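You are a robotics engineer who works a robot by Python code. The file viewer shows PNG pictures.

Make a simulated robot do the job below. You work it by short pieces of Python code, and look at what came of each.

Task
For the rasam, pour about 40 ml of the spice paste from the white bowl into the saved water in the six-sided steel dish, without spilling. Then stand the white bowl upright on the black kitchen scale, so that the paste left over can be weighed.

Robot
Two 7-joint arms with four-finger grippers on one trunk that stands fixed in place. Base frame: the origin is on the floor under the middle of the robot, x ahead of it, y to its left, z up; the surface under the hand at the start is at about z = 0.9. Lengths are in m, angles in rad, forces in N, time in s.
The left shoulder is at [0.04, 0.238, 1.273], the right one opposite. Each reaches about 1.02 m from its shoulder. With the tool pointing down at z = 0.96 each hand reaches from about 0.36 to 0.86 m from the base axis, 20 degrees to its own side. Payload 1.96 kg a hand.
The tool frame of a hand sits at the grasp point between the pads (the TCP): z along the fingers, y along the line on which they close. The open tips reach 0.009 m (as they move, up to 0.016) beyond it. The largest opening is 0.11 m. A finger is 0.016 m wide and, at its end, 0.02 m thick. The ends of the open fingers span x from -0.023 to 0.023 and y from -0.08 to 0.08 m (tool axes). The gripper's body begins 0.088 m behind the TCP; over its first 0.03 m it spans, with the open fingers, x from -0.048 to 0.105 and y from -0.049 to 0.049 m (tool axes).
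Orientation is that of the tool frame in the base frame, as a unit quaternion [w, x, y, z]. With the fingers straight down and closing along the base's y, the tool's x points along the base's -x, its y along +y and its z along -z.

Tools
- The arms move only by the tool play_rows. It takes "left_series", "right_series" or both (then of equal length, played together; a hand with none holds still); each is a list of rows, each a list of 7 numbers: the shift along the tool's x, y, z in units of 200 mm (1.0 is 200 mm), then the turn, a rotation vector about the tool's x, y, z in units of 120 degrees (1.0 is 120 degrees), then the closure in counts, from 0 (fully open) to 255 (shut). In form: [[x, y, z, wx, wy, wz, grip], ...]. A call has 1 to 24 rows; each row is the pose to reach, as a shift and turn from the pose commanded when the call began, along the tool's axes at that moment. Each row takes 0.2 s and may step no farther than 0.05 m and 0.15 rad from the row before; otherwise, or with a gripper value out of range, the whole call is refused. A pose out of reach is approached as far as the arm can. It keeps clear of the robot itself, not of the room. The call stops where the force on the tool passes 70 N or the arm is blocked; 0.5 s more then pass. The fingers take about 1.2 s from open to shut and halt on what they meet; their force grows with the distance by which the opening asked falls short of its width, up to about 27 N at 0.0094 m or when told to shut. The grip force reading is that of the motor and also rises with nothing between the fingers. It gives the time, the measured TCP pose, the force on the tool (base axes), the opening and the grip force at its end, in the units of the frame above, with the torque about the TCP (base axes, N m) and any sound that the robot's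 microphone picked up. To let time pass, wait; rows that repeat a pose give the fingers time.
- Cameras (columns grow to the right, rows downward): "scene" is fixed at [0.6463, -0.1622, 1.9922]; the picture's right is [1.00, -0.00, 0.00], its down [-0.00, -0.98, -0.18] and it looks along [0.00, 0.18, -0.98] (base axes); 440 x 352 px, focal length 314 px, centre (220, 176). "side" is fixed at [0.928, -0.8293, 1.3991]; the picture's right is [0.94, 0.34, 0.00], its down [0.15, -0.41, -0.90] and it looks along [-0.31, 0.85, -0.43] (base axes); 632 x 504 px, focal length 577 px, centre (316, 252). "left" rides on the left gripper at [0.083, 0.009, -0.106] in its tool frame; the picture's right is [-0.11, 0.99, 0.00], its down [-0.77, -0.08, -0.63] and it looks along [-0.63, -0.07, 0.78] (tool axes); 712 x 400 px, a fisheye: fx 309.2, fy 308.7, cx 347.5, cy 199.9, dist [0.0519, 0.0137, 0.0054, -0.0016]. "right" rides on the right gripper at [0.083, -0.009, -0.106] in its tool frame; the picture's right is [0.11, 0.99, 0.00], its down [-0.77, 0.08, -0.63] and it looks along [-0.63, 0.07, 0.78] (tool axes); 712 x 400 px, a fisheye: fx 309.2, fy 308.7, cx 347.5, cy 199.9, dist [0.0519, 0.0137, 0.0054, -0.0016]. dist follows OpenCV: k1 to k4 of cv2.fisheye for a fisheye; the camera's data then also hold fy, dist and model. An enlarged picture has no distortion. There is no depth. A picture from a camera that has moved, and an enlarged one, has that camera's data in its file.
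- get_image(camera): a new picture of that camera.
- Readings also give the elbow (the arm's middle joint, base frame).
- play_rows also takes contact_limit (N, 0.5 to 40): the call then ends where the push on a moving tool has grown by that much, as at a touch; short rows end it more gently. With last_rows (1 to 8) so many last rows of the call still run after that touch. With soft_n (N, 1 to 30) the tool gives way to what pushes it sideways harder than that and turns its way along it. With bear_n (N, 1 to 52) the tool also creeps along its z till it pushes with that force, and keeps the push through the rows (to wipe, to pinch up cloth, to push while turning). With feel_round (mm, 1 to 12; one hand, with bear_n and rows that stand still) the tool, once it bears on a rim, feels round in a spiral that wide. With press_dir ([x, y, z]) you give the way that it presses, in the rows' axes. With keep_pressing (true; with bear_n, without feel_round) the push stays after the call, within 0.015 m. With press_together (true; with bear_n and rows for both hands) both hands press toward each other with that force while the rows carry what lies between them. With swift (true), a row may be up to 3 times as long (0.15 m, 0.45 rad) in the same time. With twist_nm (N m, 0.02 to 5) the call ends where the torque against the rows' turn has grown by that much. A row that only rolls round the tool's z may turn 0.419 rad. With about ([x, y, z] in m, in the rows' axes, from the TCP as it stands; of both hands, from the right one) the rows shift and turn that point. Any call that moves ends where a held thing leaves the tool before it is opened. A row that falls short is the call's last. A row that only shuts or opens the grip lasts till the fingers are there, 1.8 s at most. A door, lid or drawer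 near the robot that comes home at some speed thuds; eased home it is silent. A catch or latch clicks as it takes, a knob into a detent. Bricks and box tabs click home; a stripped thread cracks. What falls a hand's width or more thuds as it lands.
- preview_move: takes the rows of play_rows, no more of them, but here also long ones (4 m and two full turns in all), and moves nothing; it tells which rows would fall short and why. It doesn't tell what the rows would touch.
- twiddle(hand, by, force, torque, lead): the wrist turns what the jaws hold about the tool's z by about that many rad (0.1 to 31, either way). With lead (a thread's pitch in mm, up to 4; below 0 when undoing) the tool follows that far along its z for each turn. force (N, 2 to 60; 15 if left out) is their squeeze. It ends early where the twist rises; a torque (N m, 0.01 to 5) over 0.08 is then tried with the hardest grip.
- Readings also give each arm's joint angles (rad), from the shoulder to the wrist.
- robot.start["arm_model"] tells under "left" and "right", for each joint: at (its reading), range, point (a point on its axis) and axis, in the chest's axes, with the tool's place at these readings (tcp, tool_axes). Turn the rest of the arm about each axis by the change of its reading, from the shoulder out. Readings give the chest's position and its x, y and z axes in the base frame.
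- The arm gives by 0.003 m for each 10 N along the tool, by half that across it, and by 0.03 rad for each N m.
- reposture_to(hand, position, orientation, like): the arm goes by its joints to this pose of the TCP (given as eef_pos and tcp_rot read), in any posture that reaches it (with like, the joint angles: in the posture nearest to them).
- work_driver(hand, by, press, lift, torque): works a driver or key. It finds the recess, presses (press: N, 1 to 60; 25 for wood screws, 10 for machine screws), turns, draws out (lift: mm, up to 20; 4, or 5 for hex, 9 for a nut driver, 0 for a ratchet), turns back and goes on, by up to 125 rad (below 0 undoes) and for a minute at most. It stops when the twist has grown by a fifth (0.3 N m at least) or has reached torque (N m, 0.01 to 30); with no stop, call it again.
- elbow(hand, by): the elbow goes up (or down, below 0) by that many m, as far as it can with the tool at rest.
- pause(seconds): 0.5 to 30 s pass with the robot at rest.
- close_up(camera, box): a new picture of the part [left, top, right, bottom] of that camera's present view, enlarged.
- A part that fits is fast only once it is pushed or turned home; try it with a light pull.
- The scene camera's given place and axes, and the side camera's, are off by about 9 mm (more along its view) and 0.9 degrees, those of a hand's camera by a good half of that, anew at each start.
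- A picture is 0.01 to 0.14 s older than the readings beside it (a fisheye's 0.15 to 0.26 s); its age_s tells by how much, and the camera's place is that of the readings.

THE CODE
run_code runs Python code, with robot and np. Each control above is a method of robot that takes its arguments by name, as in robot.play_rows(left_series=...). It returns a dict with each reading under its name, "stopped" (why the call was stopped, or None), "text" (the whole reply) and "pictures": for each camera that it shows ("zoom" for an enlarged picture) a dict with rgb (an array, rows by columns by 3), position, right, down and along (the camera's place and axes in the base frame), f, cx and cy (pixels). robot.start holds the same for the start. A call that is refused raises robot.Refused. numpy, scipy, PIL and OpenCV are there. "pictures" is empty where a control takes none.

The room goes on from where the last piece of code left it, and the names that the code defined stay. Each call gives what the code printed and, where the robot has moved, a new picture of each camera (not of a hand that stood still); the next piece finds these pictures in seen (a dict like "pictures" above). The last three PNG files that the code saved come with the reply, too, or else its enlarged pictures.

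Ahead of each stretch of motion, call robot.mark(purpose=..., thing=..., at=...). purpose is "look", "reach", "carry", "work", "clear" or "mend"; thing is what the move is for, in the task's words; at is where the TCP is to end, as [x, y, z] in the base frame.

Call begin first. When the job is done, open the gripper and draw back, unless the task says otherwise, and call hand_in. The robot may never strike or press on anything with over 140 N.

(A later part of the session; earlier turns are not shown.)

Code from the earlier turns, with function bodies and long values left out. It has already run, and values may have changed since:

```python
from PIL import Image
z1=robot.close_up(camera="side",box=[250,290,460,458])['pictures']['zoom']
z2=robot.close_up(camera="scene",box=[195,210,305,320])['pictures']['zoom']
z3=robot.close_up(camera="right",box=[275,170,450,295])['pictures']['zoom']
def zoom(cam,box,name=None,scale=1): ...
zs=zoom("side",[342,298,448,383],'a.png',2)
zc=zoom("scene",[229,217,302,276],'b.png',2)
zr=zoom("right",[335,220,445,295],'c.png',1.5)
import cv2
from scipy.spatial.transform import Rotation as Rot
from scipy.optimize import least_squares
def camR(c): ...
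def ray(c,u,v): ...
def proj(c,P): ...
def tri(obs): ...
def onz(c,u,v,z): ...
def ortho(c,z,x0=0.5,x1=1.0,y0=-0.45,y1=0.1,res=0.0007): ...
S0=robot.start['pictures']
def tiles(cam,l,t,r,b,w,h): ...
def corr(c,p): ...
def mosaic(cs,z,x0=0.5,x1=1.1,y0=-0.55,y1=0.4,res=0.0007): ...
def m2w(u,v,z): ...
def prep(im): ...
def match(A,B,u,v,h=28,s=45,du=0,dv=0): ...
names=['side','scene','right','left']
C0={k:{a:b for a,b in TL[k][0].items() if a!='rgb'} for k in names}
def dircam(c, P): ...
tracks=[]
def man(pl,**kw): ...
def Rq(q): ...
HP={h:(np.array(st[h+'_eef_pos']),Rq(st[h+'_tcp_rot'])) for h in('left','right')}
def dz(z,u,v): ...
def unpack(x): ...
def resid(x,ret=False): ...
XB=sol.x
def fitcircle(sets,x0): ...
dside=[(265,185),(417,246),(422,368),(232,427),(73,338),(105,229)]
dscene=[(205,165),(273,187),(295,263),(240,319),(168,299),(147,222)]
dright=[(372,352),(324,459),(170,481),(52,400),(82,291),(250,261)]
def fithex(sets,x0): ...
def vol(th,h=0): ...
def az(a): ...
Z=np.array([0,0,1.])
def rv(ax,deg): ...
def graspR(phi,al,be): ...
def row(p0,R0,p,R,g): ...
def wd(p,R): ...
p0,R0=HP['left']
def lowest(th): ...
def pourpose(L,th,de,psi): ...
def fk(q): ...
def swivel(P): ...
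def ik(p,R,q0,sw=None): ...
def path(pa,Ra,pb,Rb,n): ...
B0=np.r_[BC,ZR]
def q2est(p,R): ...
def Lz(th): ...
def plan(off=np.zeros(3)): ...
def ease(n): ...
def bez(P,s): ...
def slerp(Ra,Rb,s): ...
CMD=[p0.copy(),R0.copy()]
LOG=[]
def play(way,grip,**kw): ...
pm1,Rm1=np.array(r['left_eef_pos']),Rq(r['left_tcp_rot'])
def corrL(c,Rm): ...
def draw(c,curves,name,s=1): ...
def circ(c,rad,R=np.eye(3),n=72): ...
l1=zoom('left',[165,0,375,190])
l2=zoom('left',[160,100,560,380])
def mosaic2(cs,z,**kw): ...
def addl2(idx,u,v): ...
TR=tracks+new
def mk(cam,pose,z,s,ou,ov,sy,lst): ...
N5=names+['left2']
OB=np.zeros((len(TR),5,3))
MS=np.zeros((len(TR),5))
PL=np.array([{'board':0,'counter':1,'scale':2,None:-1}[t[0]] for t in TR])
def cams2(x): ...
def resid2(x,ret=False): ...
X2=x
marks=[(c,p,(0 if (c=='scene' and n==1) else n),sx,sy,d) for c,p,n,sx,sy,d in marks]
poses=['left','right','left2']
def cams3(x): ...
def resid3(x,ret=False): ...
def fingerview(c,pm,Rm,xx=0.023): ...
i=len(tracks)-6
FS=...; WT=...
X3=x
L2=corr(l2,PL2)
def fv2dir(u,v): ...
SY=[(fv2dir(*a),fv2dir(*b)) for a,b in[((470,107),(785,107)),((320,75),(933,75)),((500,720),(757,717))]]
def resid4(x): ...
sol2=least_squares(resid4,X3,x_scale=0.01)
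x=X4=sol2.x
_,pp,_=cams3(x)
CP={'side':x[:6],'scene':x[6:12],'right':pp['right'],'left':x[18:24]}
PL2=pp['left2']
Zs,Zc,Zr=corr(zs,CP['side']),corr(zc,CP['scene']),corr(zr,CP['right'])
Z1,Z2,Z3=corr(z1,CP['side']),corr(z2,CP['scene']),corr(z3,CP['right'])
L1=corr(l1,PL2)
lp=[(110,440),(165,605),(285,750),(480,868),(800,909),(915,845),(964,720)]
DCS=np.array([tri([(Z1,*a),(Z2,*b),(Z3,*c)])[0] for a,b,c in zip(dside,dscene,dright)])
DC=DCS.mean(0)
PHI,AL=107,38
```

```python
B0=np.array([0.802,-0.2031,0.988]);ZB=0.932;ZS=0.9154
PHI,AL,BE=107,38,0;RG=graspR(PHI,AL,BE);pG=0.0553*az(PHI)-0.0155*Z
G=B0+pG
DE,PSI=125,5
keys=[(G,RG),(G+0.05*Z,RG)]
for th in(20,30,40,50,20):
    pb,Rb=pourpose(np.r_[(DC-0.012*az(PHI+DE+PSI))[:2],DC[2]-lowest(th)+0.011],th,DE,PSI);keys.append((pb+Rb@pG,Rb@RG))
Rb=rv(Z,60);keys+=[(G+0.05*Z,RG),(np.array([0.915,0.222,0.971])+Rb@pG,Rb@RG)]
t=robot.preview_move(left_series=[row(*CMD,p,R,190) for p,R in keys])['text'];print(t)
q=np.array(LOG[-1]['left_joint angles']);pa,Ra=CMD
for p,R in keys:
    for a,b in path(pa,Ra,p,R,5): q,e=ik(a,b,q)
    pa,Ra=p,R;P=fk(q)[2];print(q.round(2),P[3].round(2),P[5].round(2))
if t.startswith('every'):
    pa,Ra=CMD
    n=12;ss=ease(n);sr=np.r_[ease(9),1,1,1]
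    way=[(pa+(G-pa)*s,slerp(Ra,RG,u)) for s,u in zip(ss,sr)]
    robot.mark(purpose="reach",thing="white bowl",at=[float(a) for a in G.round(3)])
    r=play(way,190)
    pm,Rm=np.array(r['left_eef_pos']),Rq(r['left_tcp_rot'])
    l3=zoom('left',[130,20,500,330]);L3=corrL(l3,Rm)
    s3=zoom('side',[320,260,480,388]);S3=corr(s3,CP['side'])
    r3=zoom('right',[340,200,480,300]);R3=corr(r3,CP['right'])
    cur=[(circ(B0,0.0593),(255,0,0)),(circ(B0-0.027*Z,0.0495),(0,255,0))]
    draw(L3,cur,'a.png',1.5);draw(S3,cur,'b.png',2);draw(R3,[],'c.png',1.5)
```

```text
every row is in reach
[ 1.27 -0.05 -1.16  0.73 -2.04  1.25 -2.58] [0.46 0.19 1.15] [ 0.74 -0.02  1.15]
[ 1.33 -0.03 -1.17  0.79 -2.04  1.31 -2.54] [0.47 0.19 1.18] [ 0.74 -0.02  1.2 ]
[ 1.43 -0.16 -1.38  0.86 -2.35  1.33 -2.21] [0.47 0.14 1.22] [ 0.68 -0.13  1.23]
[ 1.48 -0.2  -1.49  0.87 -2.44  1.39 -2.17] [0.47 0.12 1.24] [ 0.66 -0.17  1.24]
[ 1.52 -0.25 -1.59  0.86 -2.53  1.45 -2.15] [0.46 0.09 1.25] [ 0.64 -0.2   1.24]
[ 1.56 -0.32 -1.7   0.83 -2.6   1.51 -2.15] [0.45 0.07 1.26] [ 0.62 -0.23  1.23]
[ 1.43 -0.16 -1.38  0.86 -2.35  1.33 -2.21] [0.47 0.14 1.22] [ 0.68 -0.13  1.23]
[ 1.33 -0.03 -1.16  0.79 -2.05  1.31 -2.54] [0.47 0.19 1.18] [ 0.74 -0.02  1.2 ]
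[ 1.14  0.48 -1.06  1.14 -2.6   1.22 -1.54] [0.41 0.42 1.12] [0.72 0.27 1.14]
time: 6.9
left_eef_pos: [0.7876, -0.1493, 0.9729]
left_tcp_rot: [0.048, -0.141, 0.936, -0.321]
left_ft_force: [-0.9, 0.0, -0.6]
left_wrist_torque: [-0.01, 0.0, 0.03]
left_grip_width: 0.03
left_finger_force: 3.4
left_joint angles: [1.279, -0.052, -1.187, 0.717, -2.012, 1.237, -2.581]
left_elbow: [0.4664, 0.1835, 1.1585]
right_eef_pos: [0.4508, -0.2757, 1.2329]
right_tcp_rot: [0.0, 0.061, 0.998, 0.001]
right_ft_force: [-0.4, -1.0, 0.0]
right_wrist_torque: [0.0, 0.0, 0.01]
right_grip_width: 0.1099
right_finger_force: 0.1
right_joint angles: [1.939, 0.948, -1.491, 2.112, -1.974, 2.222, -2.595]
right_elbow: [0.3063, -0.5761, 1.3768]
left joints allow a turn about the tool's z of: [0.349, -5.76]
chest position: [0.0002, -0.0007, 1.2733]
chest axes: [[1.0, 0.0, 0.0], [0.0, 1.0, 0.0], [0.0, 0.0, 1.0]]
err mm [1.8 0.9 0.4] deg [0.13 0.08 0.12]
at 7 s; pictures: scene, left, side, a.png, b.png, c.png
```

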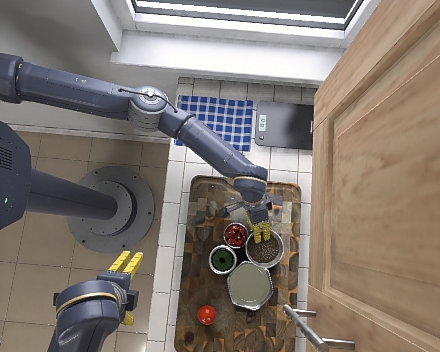

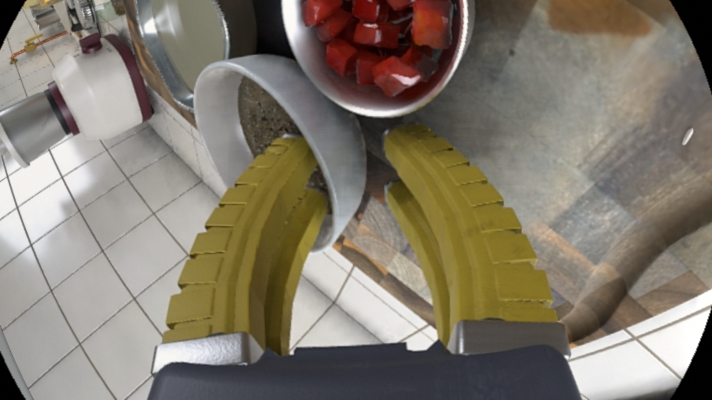

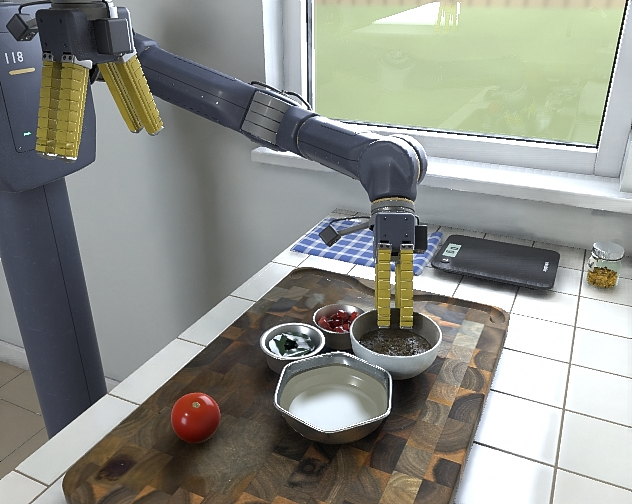

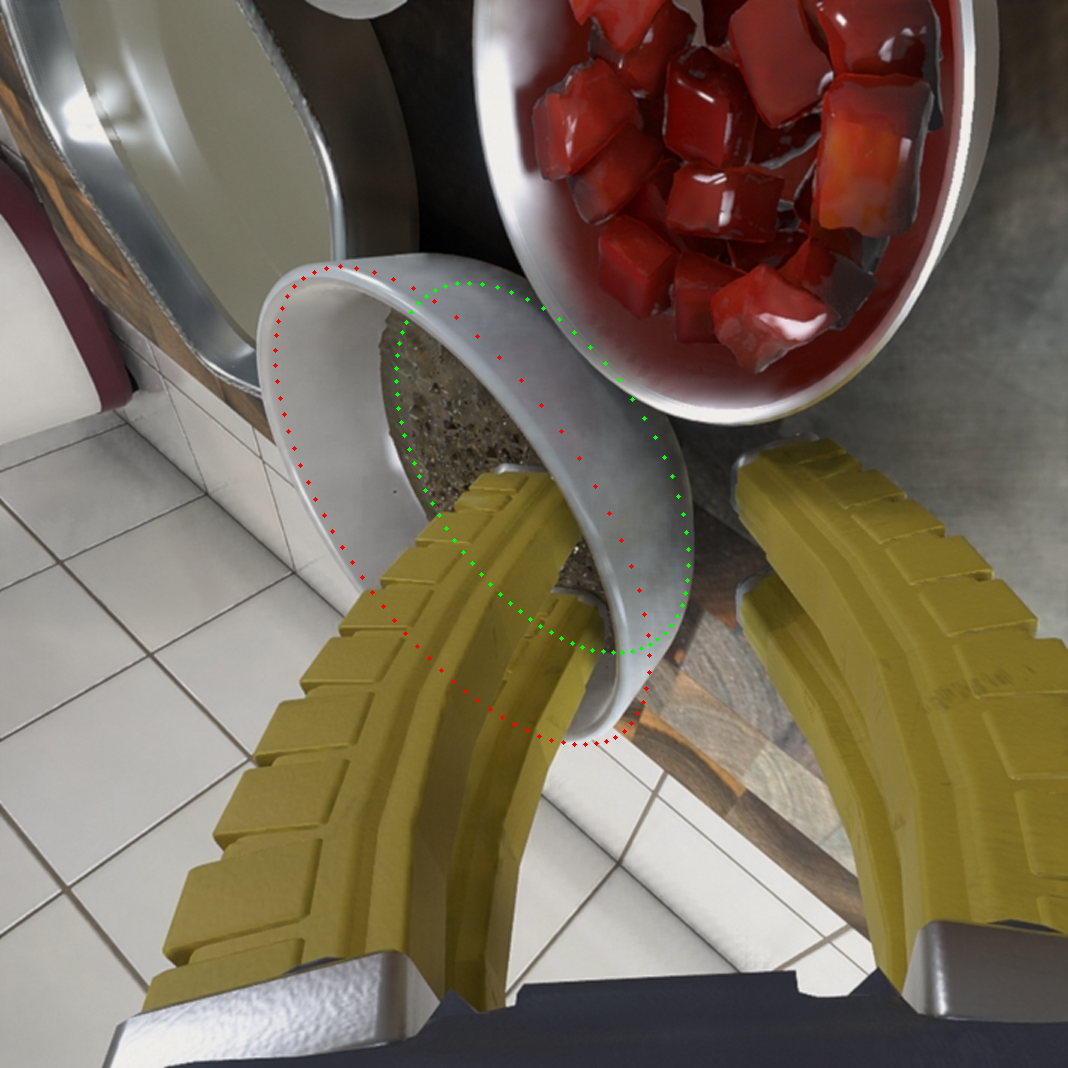

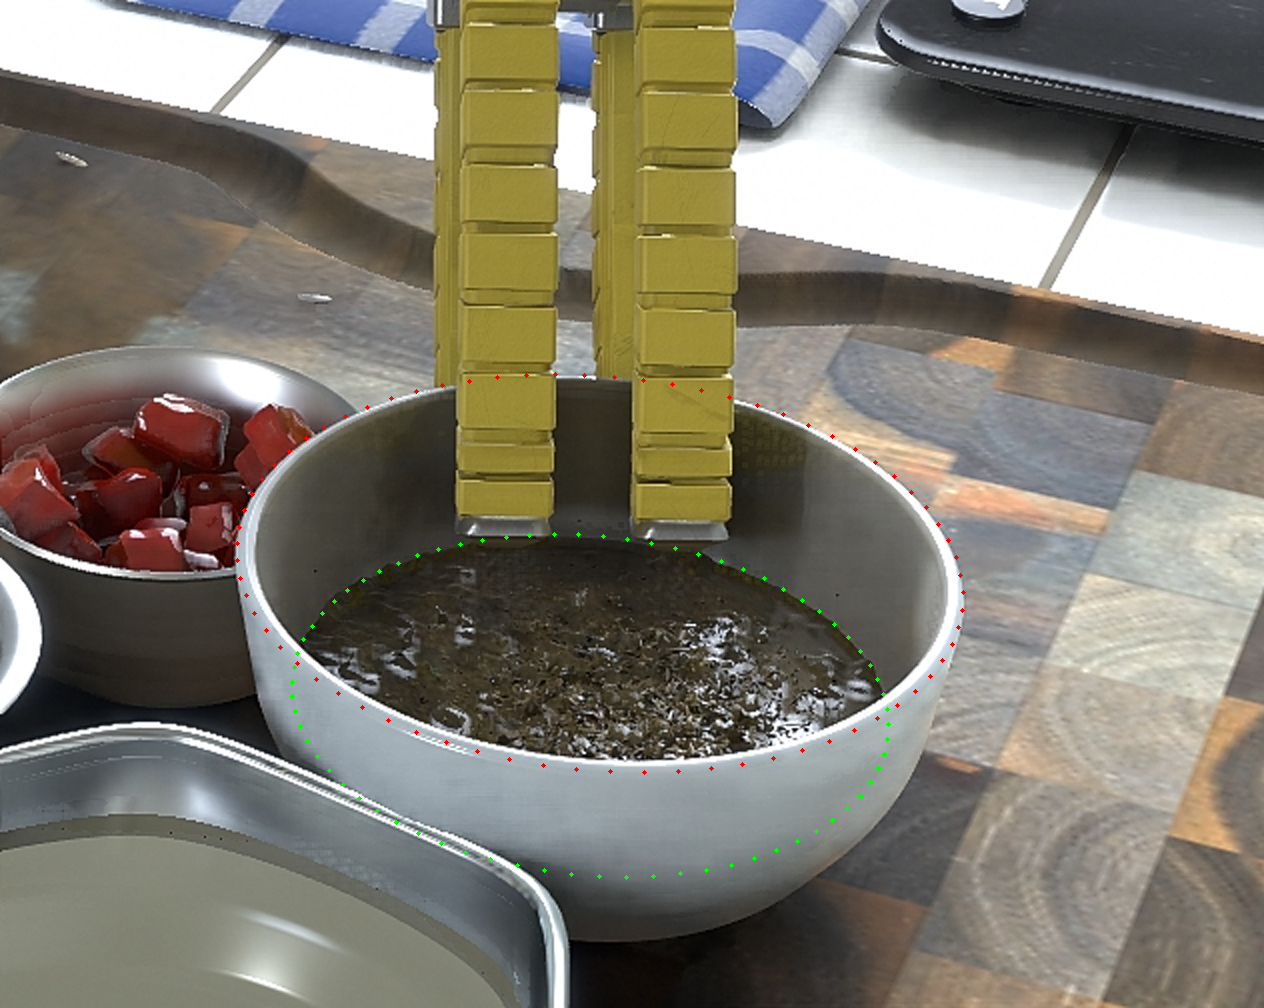

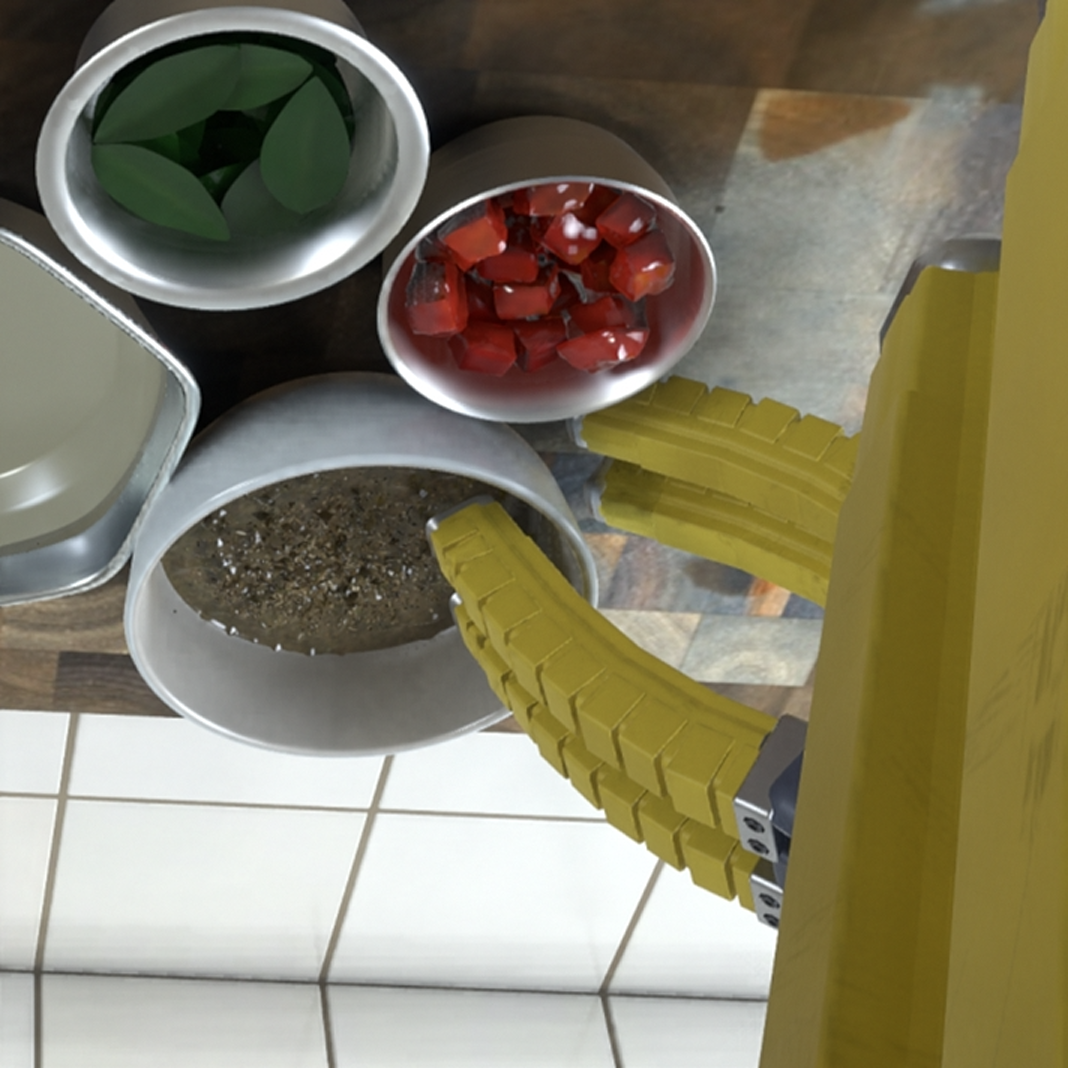

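```python
def fitbowl(sets,c0,R0b=np.eye(3),free=False):
    def f(x):
        Rb=Rot.from_rotvec([x[3],x[4],0]).as_matrix()@R0b;n=Rb[:,2];r=[]
        for c,s,rad,pp in sets:
            for u,v in pp:
                o,d=ray(c,u/s,v/s);P=o+d*((x[:3]-o)@n)/(d@n);e=P-x[:3];t=np.cross(n,e);t/=np.linalg.norm(t)
                m=np.cross(t,d);m/=np.linalg.norm(m);L=np.linalg.norm(e)
                r.append((L-rad)*abs(m@e/L)*1000)
        return np.r_[r,x[3:]*(0.01 if free else 1e4)]
    s=least_squares(f,np.r_[c0,0,0]);return s.x[:3],Rot.from_rotvec([s.x[3],s.x[4],0]).as_matrix()@R0b,s.fun[:-2].round(1)
cb,_,e=fitbowl([(L3,1.5,0.0593,[(257,350),(275,445),(320,535),(362,593),(270,292),(300,265),(585,741),(612,727)]),(L3,1.5,0.0557,[(400,305),(480,378),(550,475),(595,570),(612,650)])],B0)
print(cb.round(4),e,'tcp rel',[round((pm-cb)@a,4) for a in(az(PHI),az(PHI+90),Z)])
mp=X4[33:45].reshape(4,3)
SCR=np.array([mp[n]*[sx,-1,1] for n,sx in[(2,1),(3,1),(3,-1),(2,-1),(1,1),(1,-1),(0,1),(0,-1)]])
print(proj(R3,pm+SCR[:4]@Rm.T)*1.5, proj(R3,G+SCR[:4]@RG.T)*1.5, np.linalg.norm(R3['position']-pm)/R3['f']/1.5)
tipp=np.array([[x,y,z] for x in(0.023,-0.023) for y,z in[(-0.015,0.007),(0.015,0.007),(-0.033,0.015)]])
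s4=zoom('side',[310,200,480,336]);S4=corr(s4,CP['side']);c4=zoom('scene',[222,195,302,259]);C4=corr(c4,CP['scene'])
cur=[(pm+SCR@Rm.T,(255,0,0)),(pm+tipp@Rm.T,(255,0,255))]
draw(S4,cur,'a.png',2);draw(C4,cur,'b.png',2.5);draw(R3,cur,'c.png',1.5)
```

```text
[ 0.8017 -0.2062  0.9906] [-0.2  0.6  0.2 -0.5 -0.5 -0.  -0.1  0.5  0.8  0.1 -0.3 -0.4 -0.5] tcp rel [np.float64(0.0586), np.float64(-0.0032), np.float64(-0.0177)]
[[752.69875189 830.98368189]
 [757.38783767 852.98570772]
 [768.53219022 906.71837391]
 [772.72101012 927.49173694]] [[750.80566047 823.85569832]
 [755.44451759 846.01690631]
 [766.46757643 900.13083848]
 [770.61006505 921.04877182]] 0.0002641158577707808
at 7 s; pictures: a.png, b.png, c.png
```

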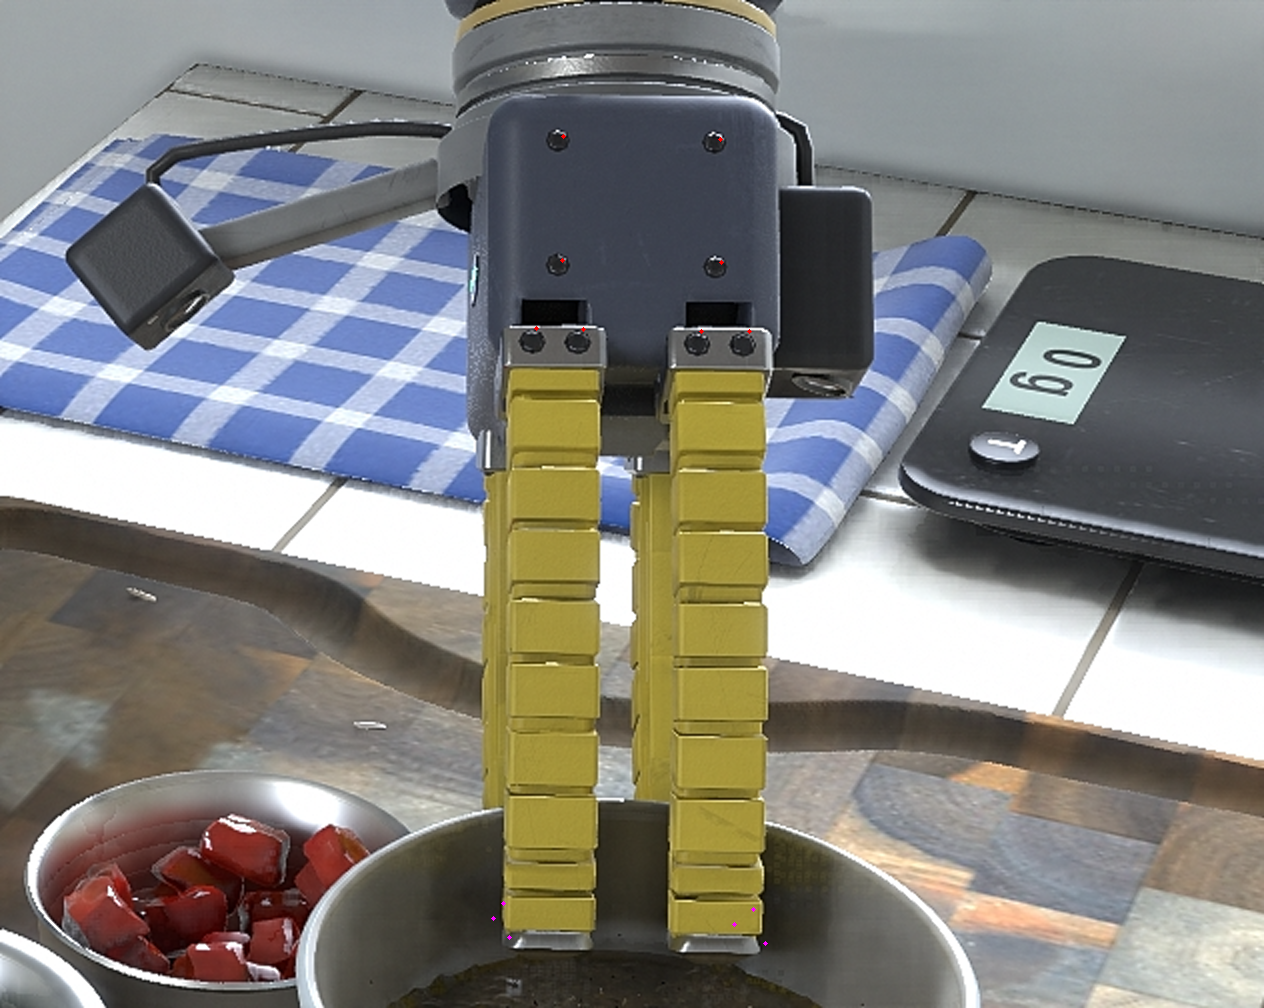

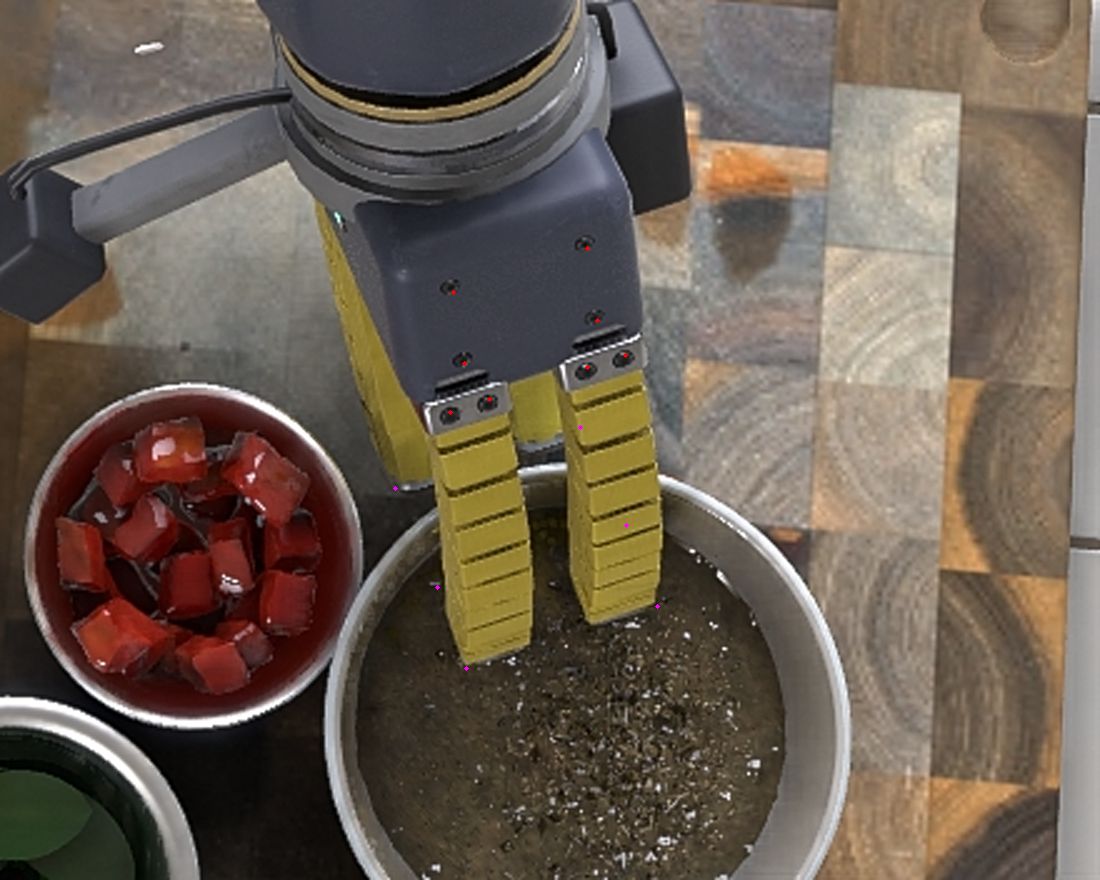

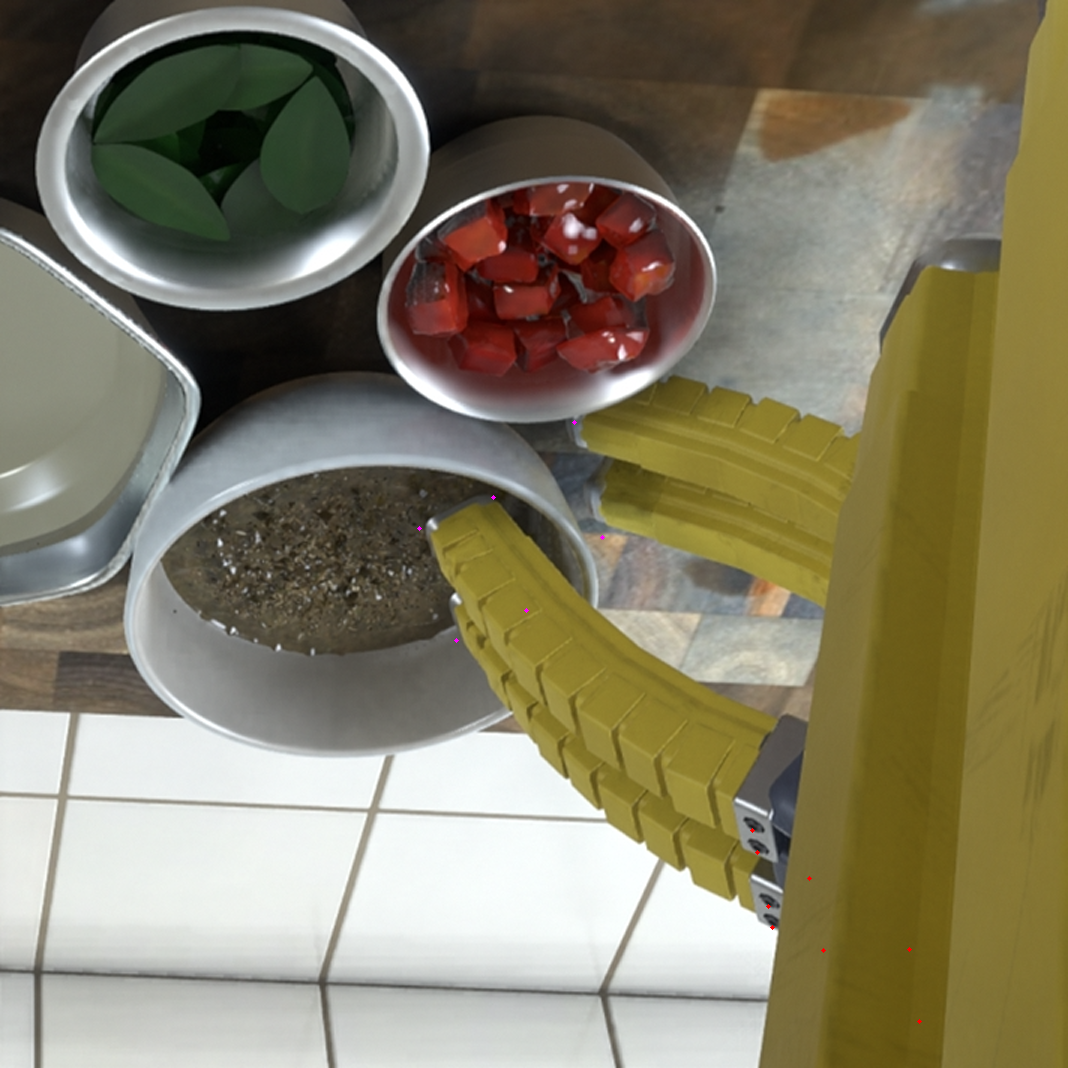

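```python
robot.mark(purpose="reach",thing="white bowl",at=[float(a) for a in G.round(3)])
r=play([(G,RG)]*6,[210,225,240,255,255,255])
pm,Rm=np.array(r['left_eef_pos']),Rq(r['left_tcp_rot'])
l4=zoom('left',[130,20,500,330]);L4=corrL(l4,Rm)
s3=zoom('side',[320,260,480,388]);S3=corr(s3,CP['side'])
r3=zoom('right',[340,200,480,300]);R3=corr(r3,CP['right'])
cur=[(circ(B0,0.0593),(255,0,0))]
draw(L4,[],'a.png',1.5);draw(S3,cur,'b.png',2);draw(R3,cur,'c.png',1.5)
```

```text
time: 9.5
left_eef_pos: [0.7869, -0.1487, 0.9731]
left_tcp_rot: [0.048, -0.14, 0.936, -0.318]
left_ft_force: [-0.9, 1.4, 0.7]
left_mean force: [-0.09, -0.17, 0.17]
left_wrist_torque: [0.17, 0.03, -0.02]
left_grip_width: 0.0035
left_finger_force: 25.3
left_joint angles: [1.281, -0.051, -1.19, 0.717, -2.014, 1.241, -2.581]
left_elbow: [0.4645, 0.1858, 1.1583]
right_eef_pos: [0.4509, -0.2755, 1.2329]
right_tcp_rot: [0.0, 0.061, 0.998, 0.001]
right_ft_force: [0.0, -0.2, -0.4]
right_mean force: [-0.11, -0.02, -0.11]
right_wrist_torque: [-0.03, 0.01, 0.02]
right_grip_width: 0.1099
right_finger_force: 0.2
right_joint angles: [1.939, 0.948, -1.491, 2.112, -1.972, 2.222, -2.595]
right_elbow: [0.3063, -0.5761, 1.3768]
left joints allow a turn about the tool's z of: [0.349, -5.76]
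chest position: [0.0003, -0.0007, 1.2733]
chest axes: [[1.0, 0.0, -0.0001], [0.0, 1.0, 0.0], [0.0001, 0.0, 1.0]]
err mm [1.1 1.5 0.6] deg [0.46 0.09 0.03]
at 10 s; pictures: scene, left, side, a.png, b.png, c.png
```

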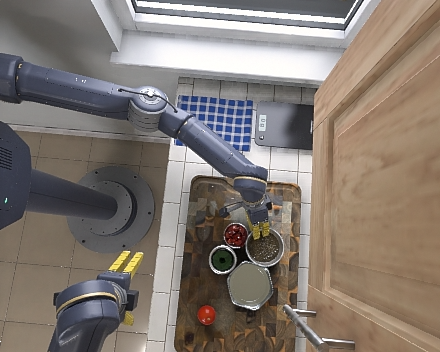

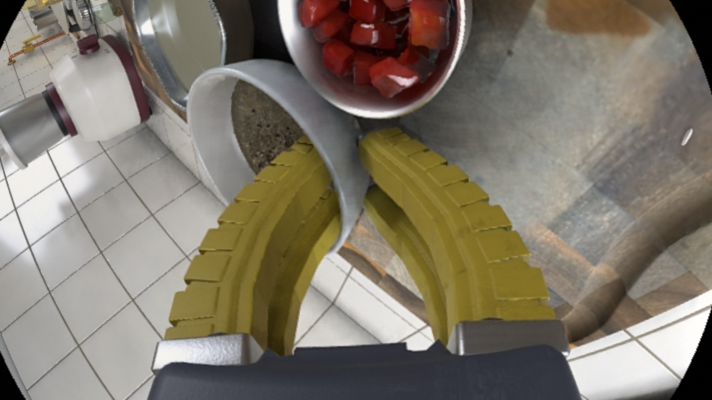

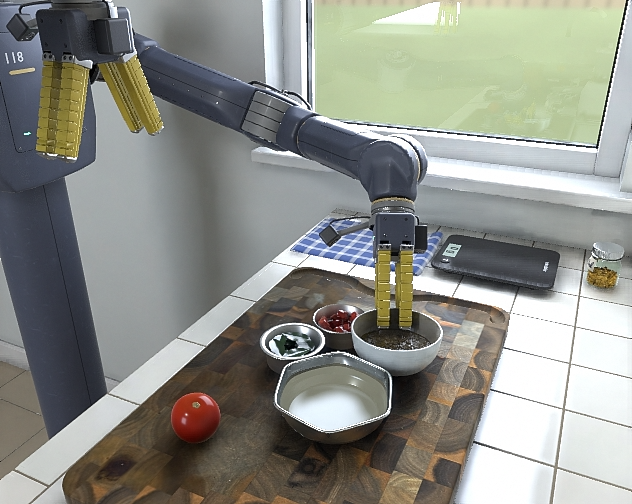

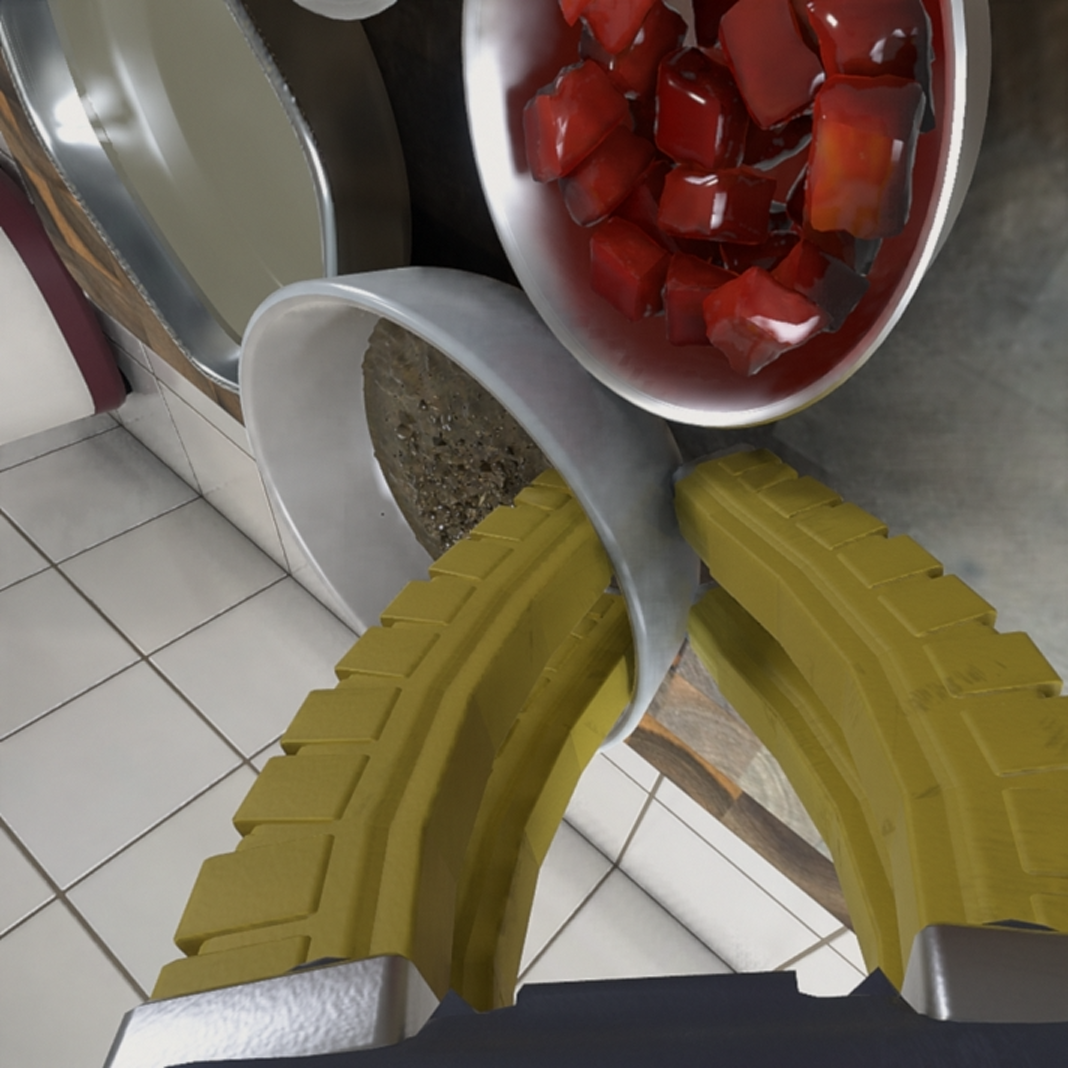

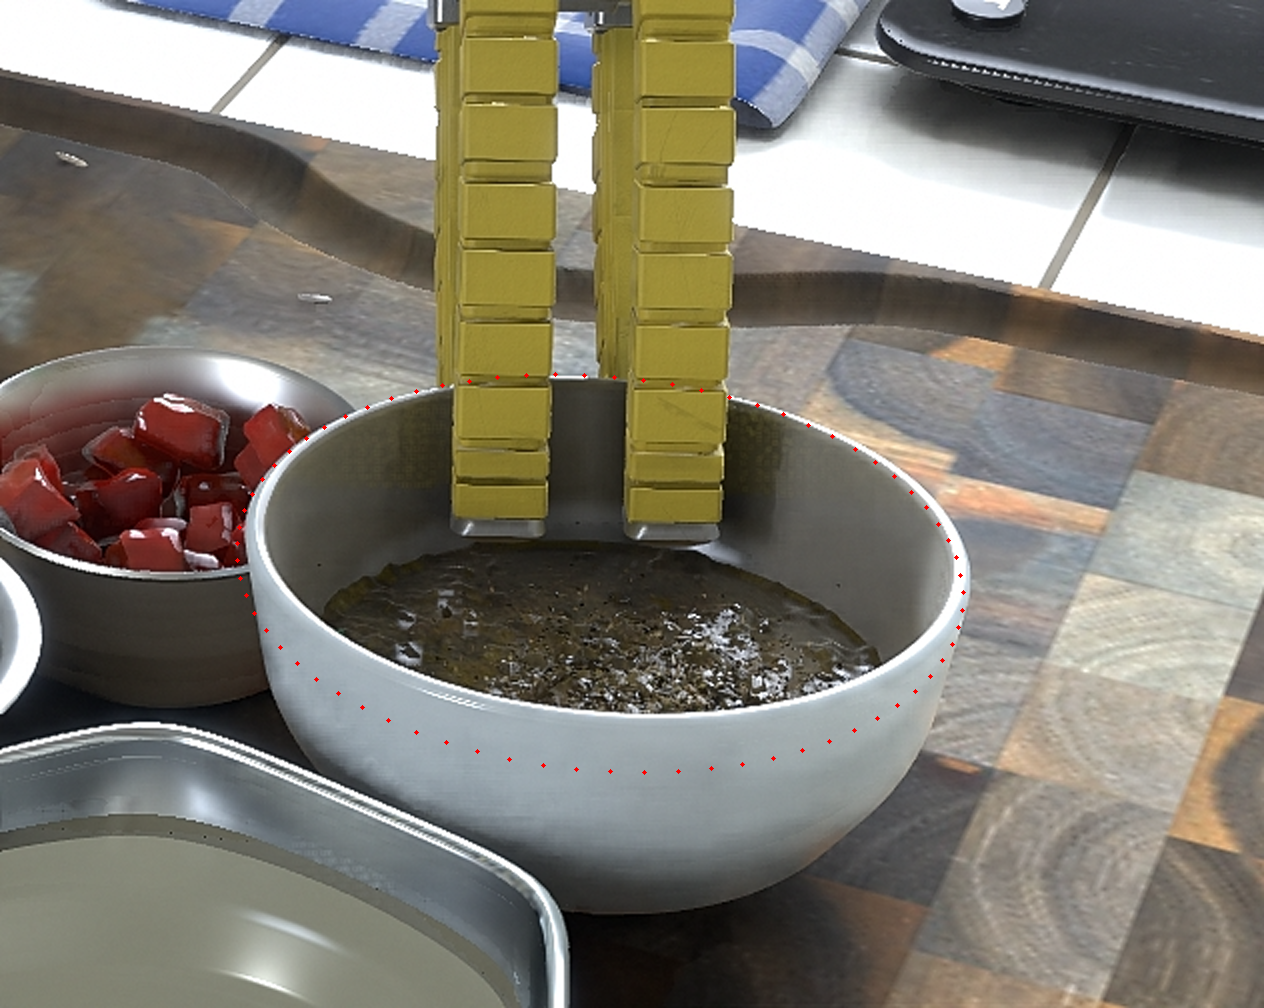

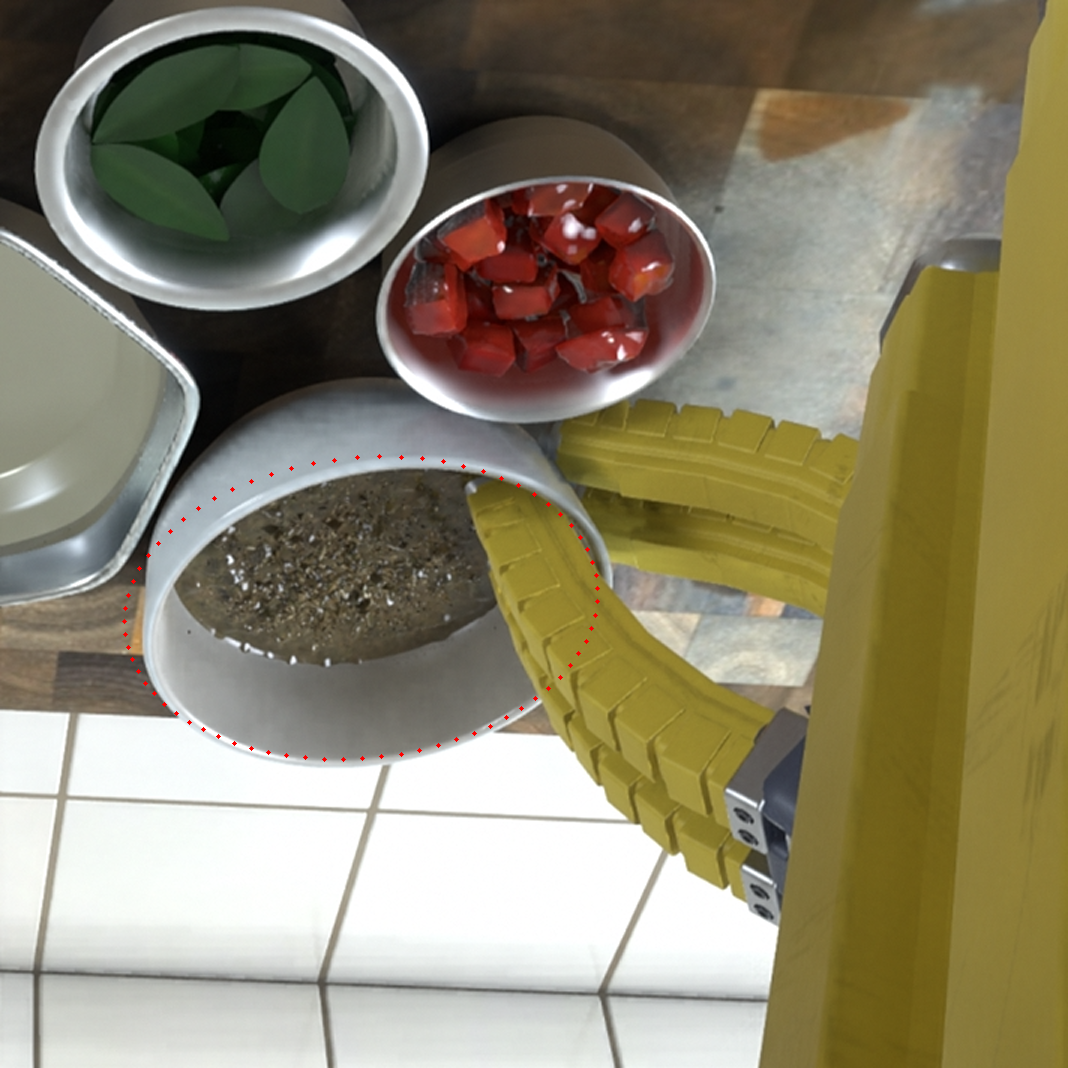

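```python
cb,Rb,e=fitbowl([(S3,2,0.0557,[(268,540),(325,612),(400,665),(500,698),(640,713),(760,703),(870,668),(935,620),(955,565)]),
(S3,2,0.0593,[(248,540),(290,449),(350,414),(440,385),(590,377),(740,396),(850,442),(935,505),(970,575)]),
(R3,1.5,0.0593,[(143,630),(175,713),(250,755),(340,767),(450,750),(535,710),(612,570)]),(R3,1.5,0.0557,[(177,583),(230,527),(300,491),(400,470),(470,477)])],B0,free=True)
def tiltinfo(Rb): n=Rb[:,2];return round(np.degrees(np.arccos(n[2])),1),round(np.degrees(np.arctan2(n[1],n[0]))%360)
print(cb.round(4),tiltinfo(Rb),e)
# hand in bowl frame (commanded pose)
HB=[Rb.T@(CMD[0]-cb),Rb.T@CMD[1]];print(HB[0].round(4))
def hand(pb,Rb): return pb+Rb@HB[0],Rb@HB[1]
top=cb+np.array([0.001,0.001,0.048])
n=8
way=[hand(cb+(top-cb)*s,slerp(Rb,np.eye(3),u)) for s,u in zip(ease(n),np.r_[0,0,ease(n-2)])]
robot.mark(purpose="carry",thing="white bowl",at=[float(a) for a in way[-1][0].round(3)])
r=play(way+[way[-1]]*4,255)
pm,Rm=np.array(r['left_eef_pos']),Rq(r['left_tcp_rot'])
l5=zoom('left',[130,20,500,330]);L5=corrL(l5,Rm)
s3=zoom('side',[320,240,480,368]);S3=corr(s3,CP['side'])
r3=zoom('right',[325,215,465,315]);R3=corr(r3,CP['right'])
cur=[(circ(top,0.0593),(255,0,0)),(circ(top-0.027*Z,0.0495),(0,255,0))]
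draw(L5,[],'a.png',1.5);draw(S3,cur,'b.png',2);draw(R3,cur,'c.png',1.5)
```

```text
[ 0.8024 -0.1986  0.9895] (np.float64(4.0), 99) [ 0.4 -0.9  0.3  0.3 -0.1 -0.4 -0.5  0.2  1.1  0.1 -0.2 -0.3  0.2 -0.1
  0.4 -0.6 -0.8 -0.2  0.4 -0.1 -0.3 -0.2  0.2  0.5  0.1 -0.1  0.2  0.2
  0.2 -0.5]
[-0.0168  0.0494 -0.0134]
time: 12.0
left_eef_pos: [0.7886, -0.1494, 1.0244]
left_tcp_rot: [0.049, -0.14, 0.945, -0.29]
left_ft_force: [-0.6, -0.4, -3.3]
left_mean force: [0.09, -0.2, -3.29]
left_wrist_torque: [0.15, 0.08, 0.01]
left_grip_width: 0.0035
left_finger_force: 25.8
left_joint angles: [1.377, -0.061, -1.237, 0.719, -2.018, 1.34, -2.552]
left_elbow: [0.4782, 0.1795, 1.2009]
right_eef_pos: [0.4509, -0.2757, 1.2329]
right_tcp_rot: [0.0, 0.061, 0.998, 0.001]
right_ft_force: [0.4, -0.8, -0.4]
right_mean force: [-0.44, 0.32, -0.18]
right_wrist_torque: [0.04, -0.01, 0.0]
right_grip_width: 0.1099
right_finger_force: 0.0
right_joint angles: [1.939, 0.948, -1.491, 2.112, -1.972, 2.222, -2.595]
right_elbow: [0.3063, -0.5761, 1.3768]
left joints allow a turn about the tool's z of: [0.349, -5.76]
chest position: [0.0003, -0.0007, 1.2733]
chest axes: [[1.0, 0.0, -0.0001], [0.0, 1.0, 0.0], [0.0001, 0.0, 1.0]]
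err mm [ 1.9 -1.2  0.3] deg [-0.17 -0.17  0.07]
at 12 s; pictures: scene, left, side, a.png, b.png, c.png
```

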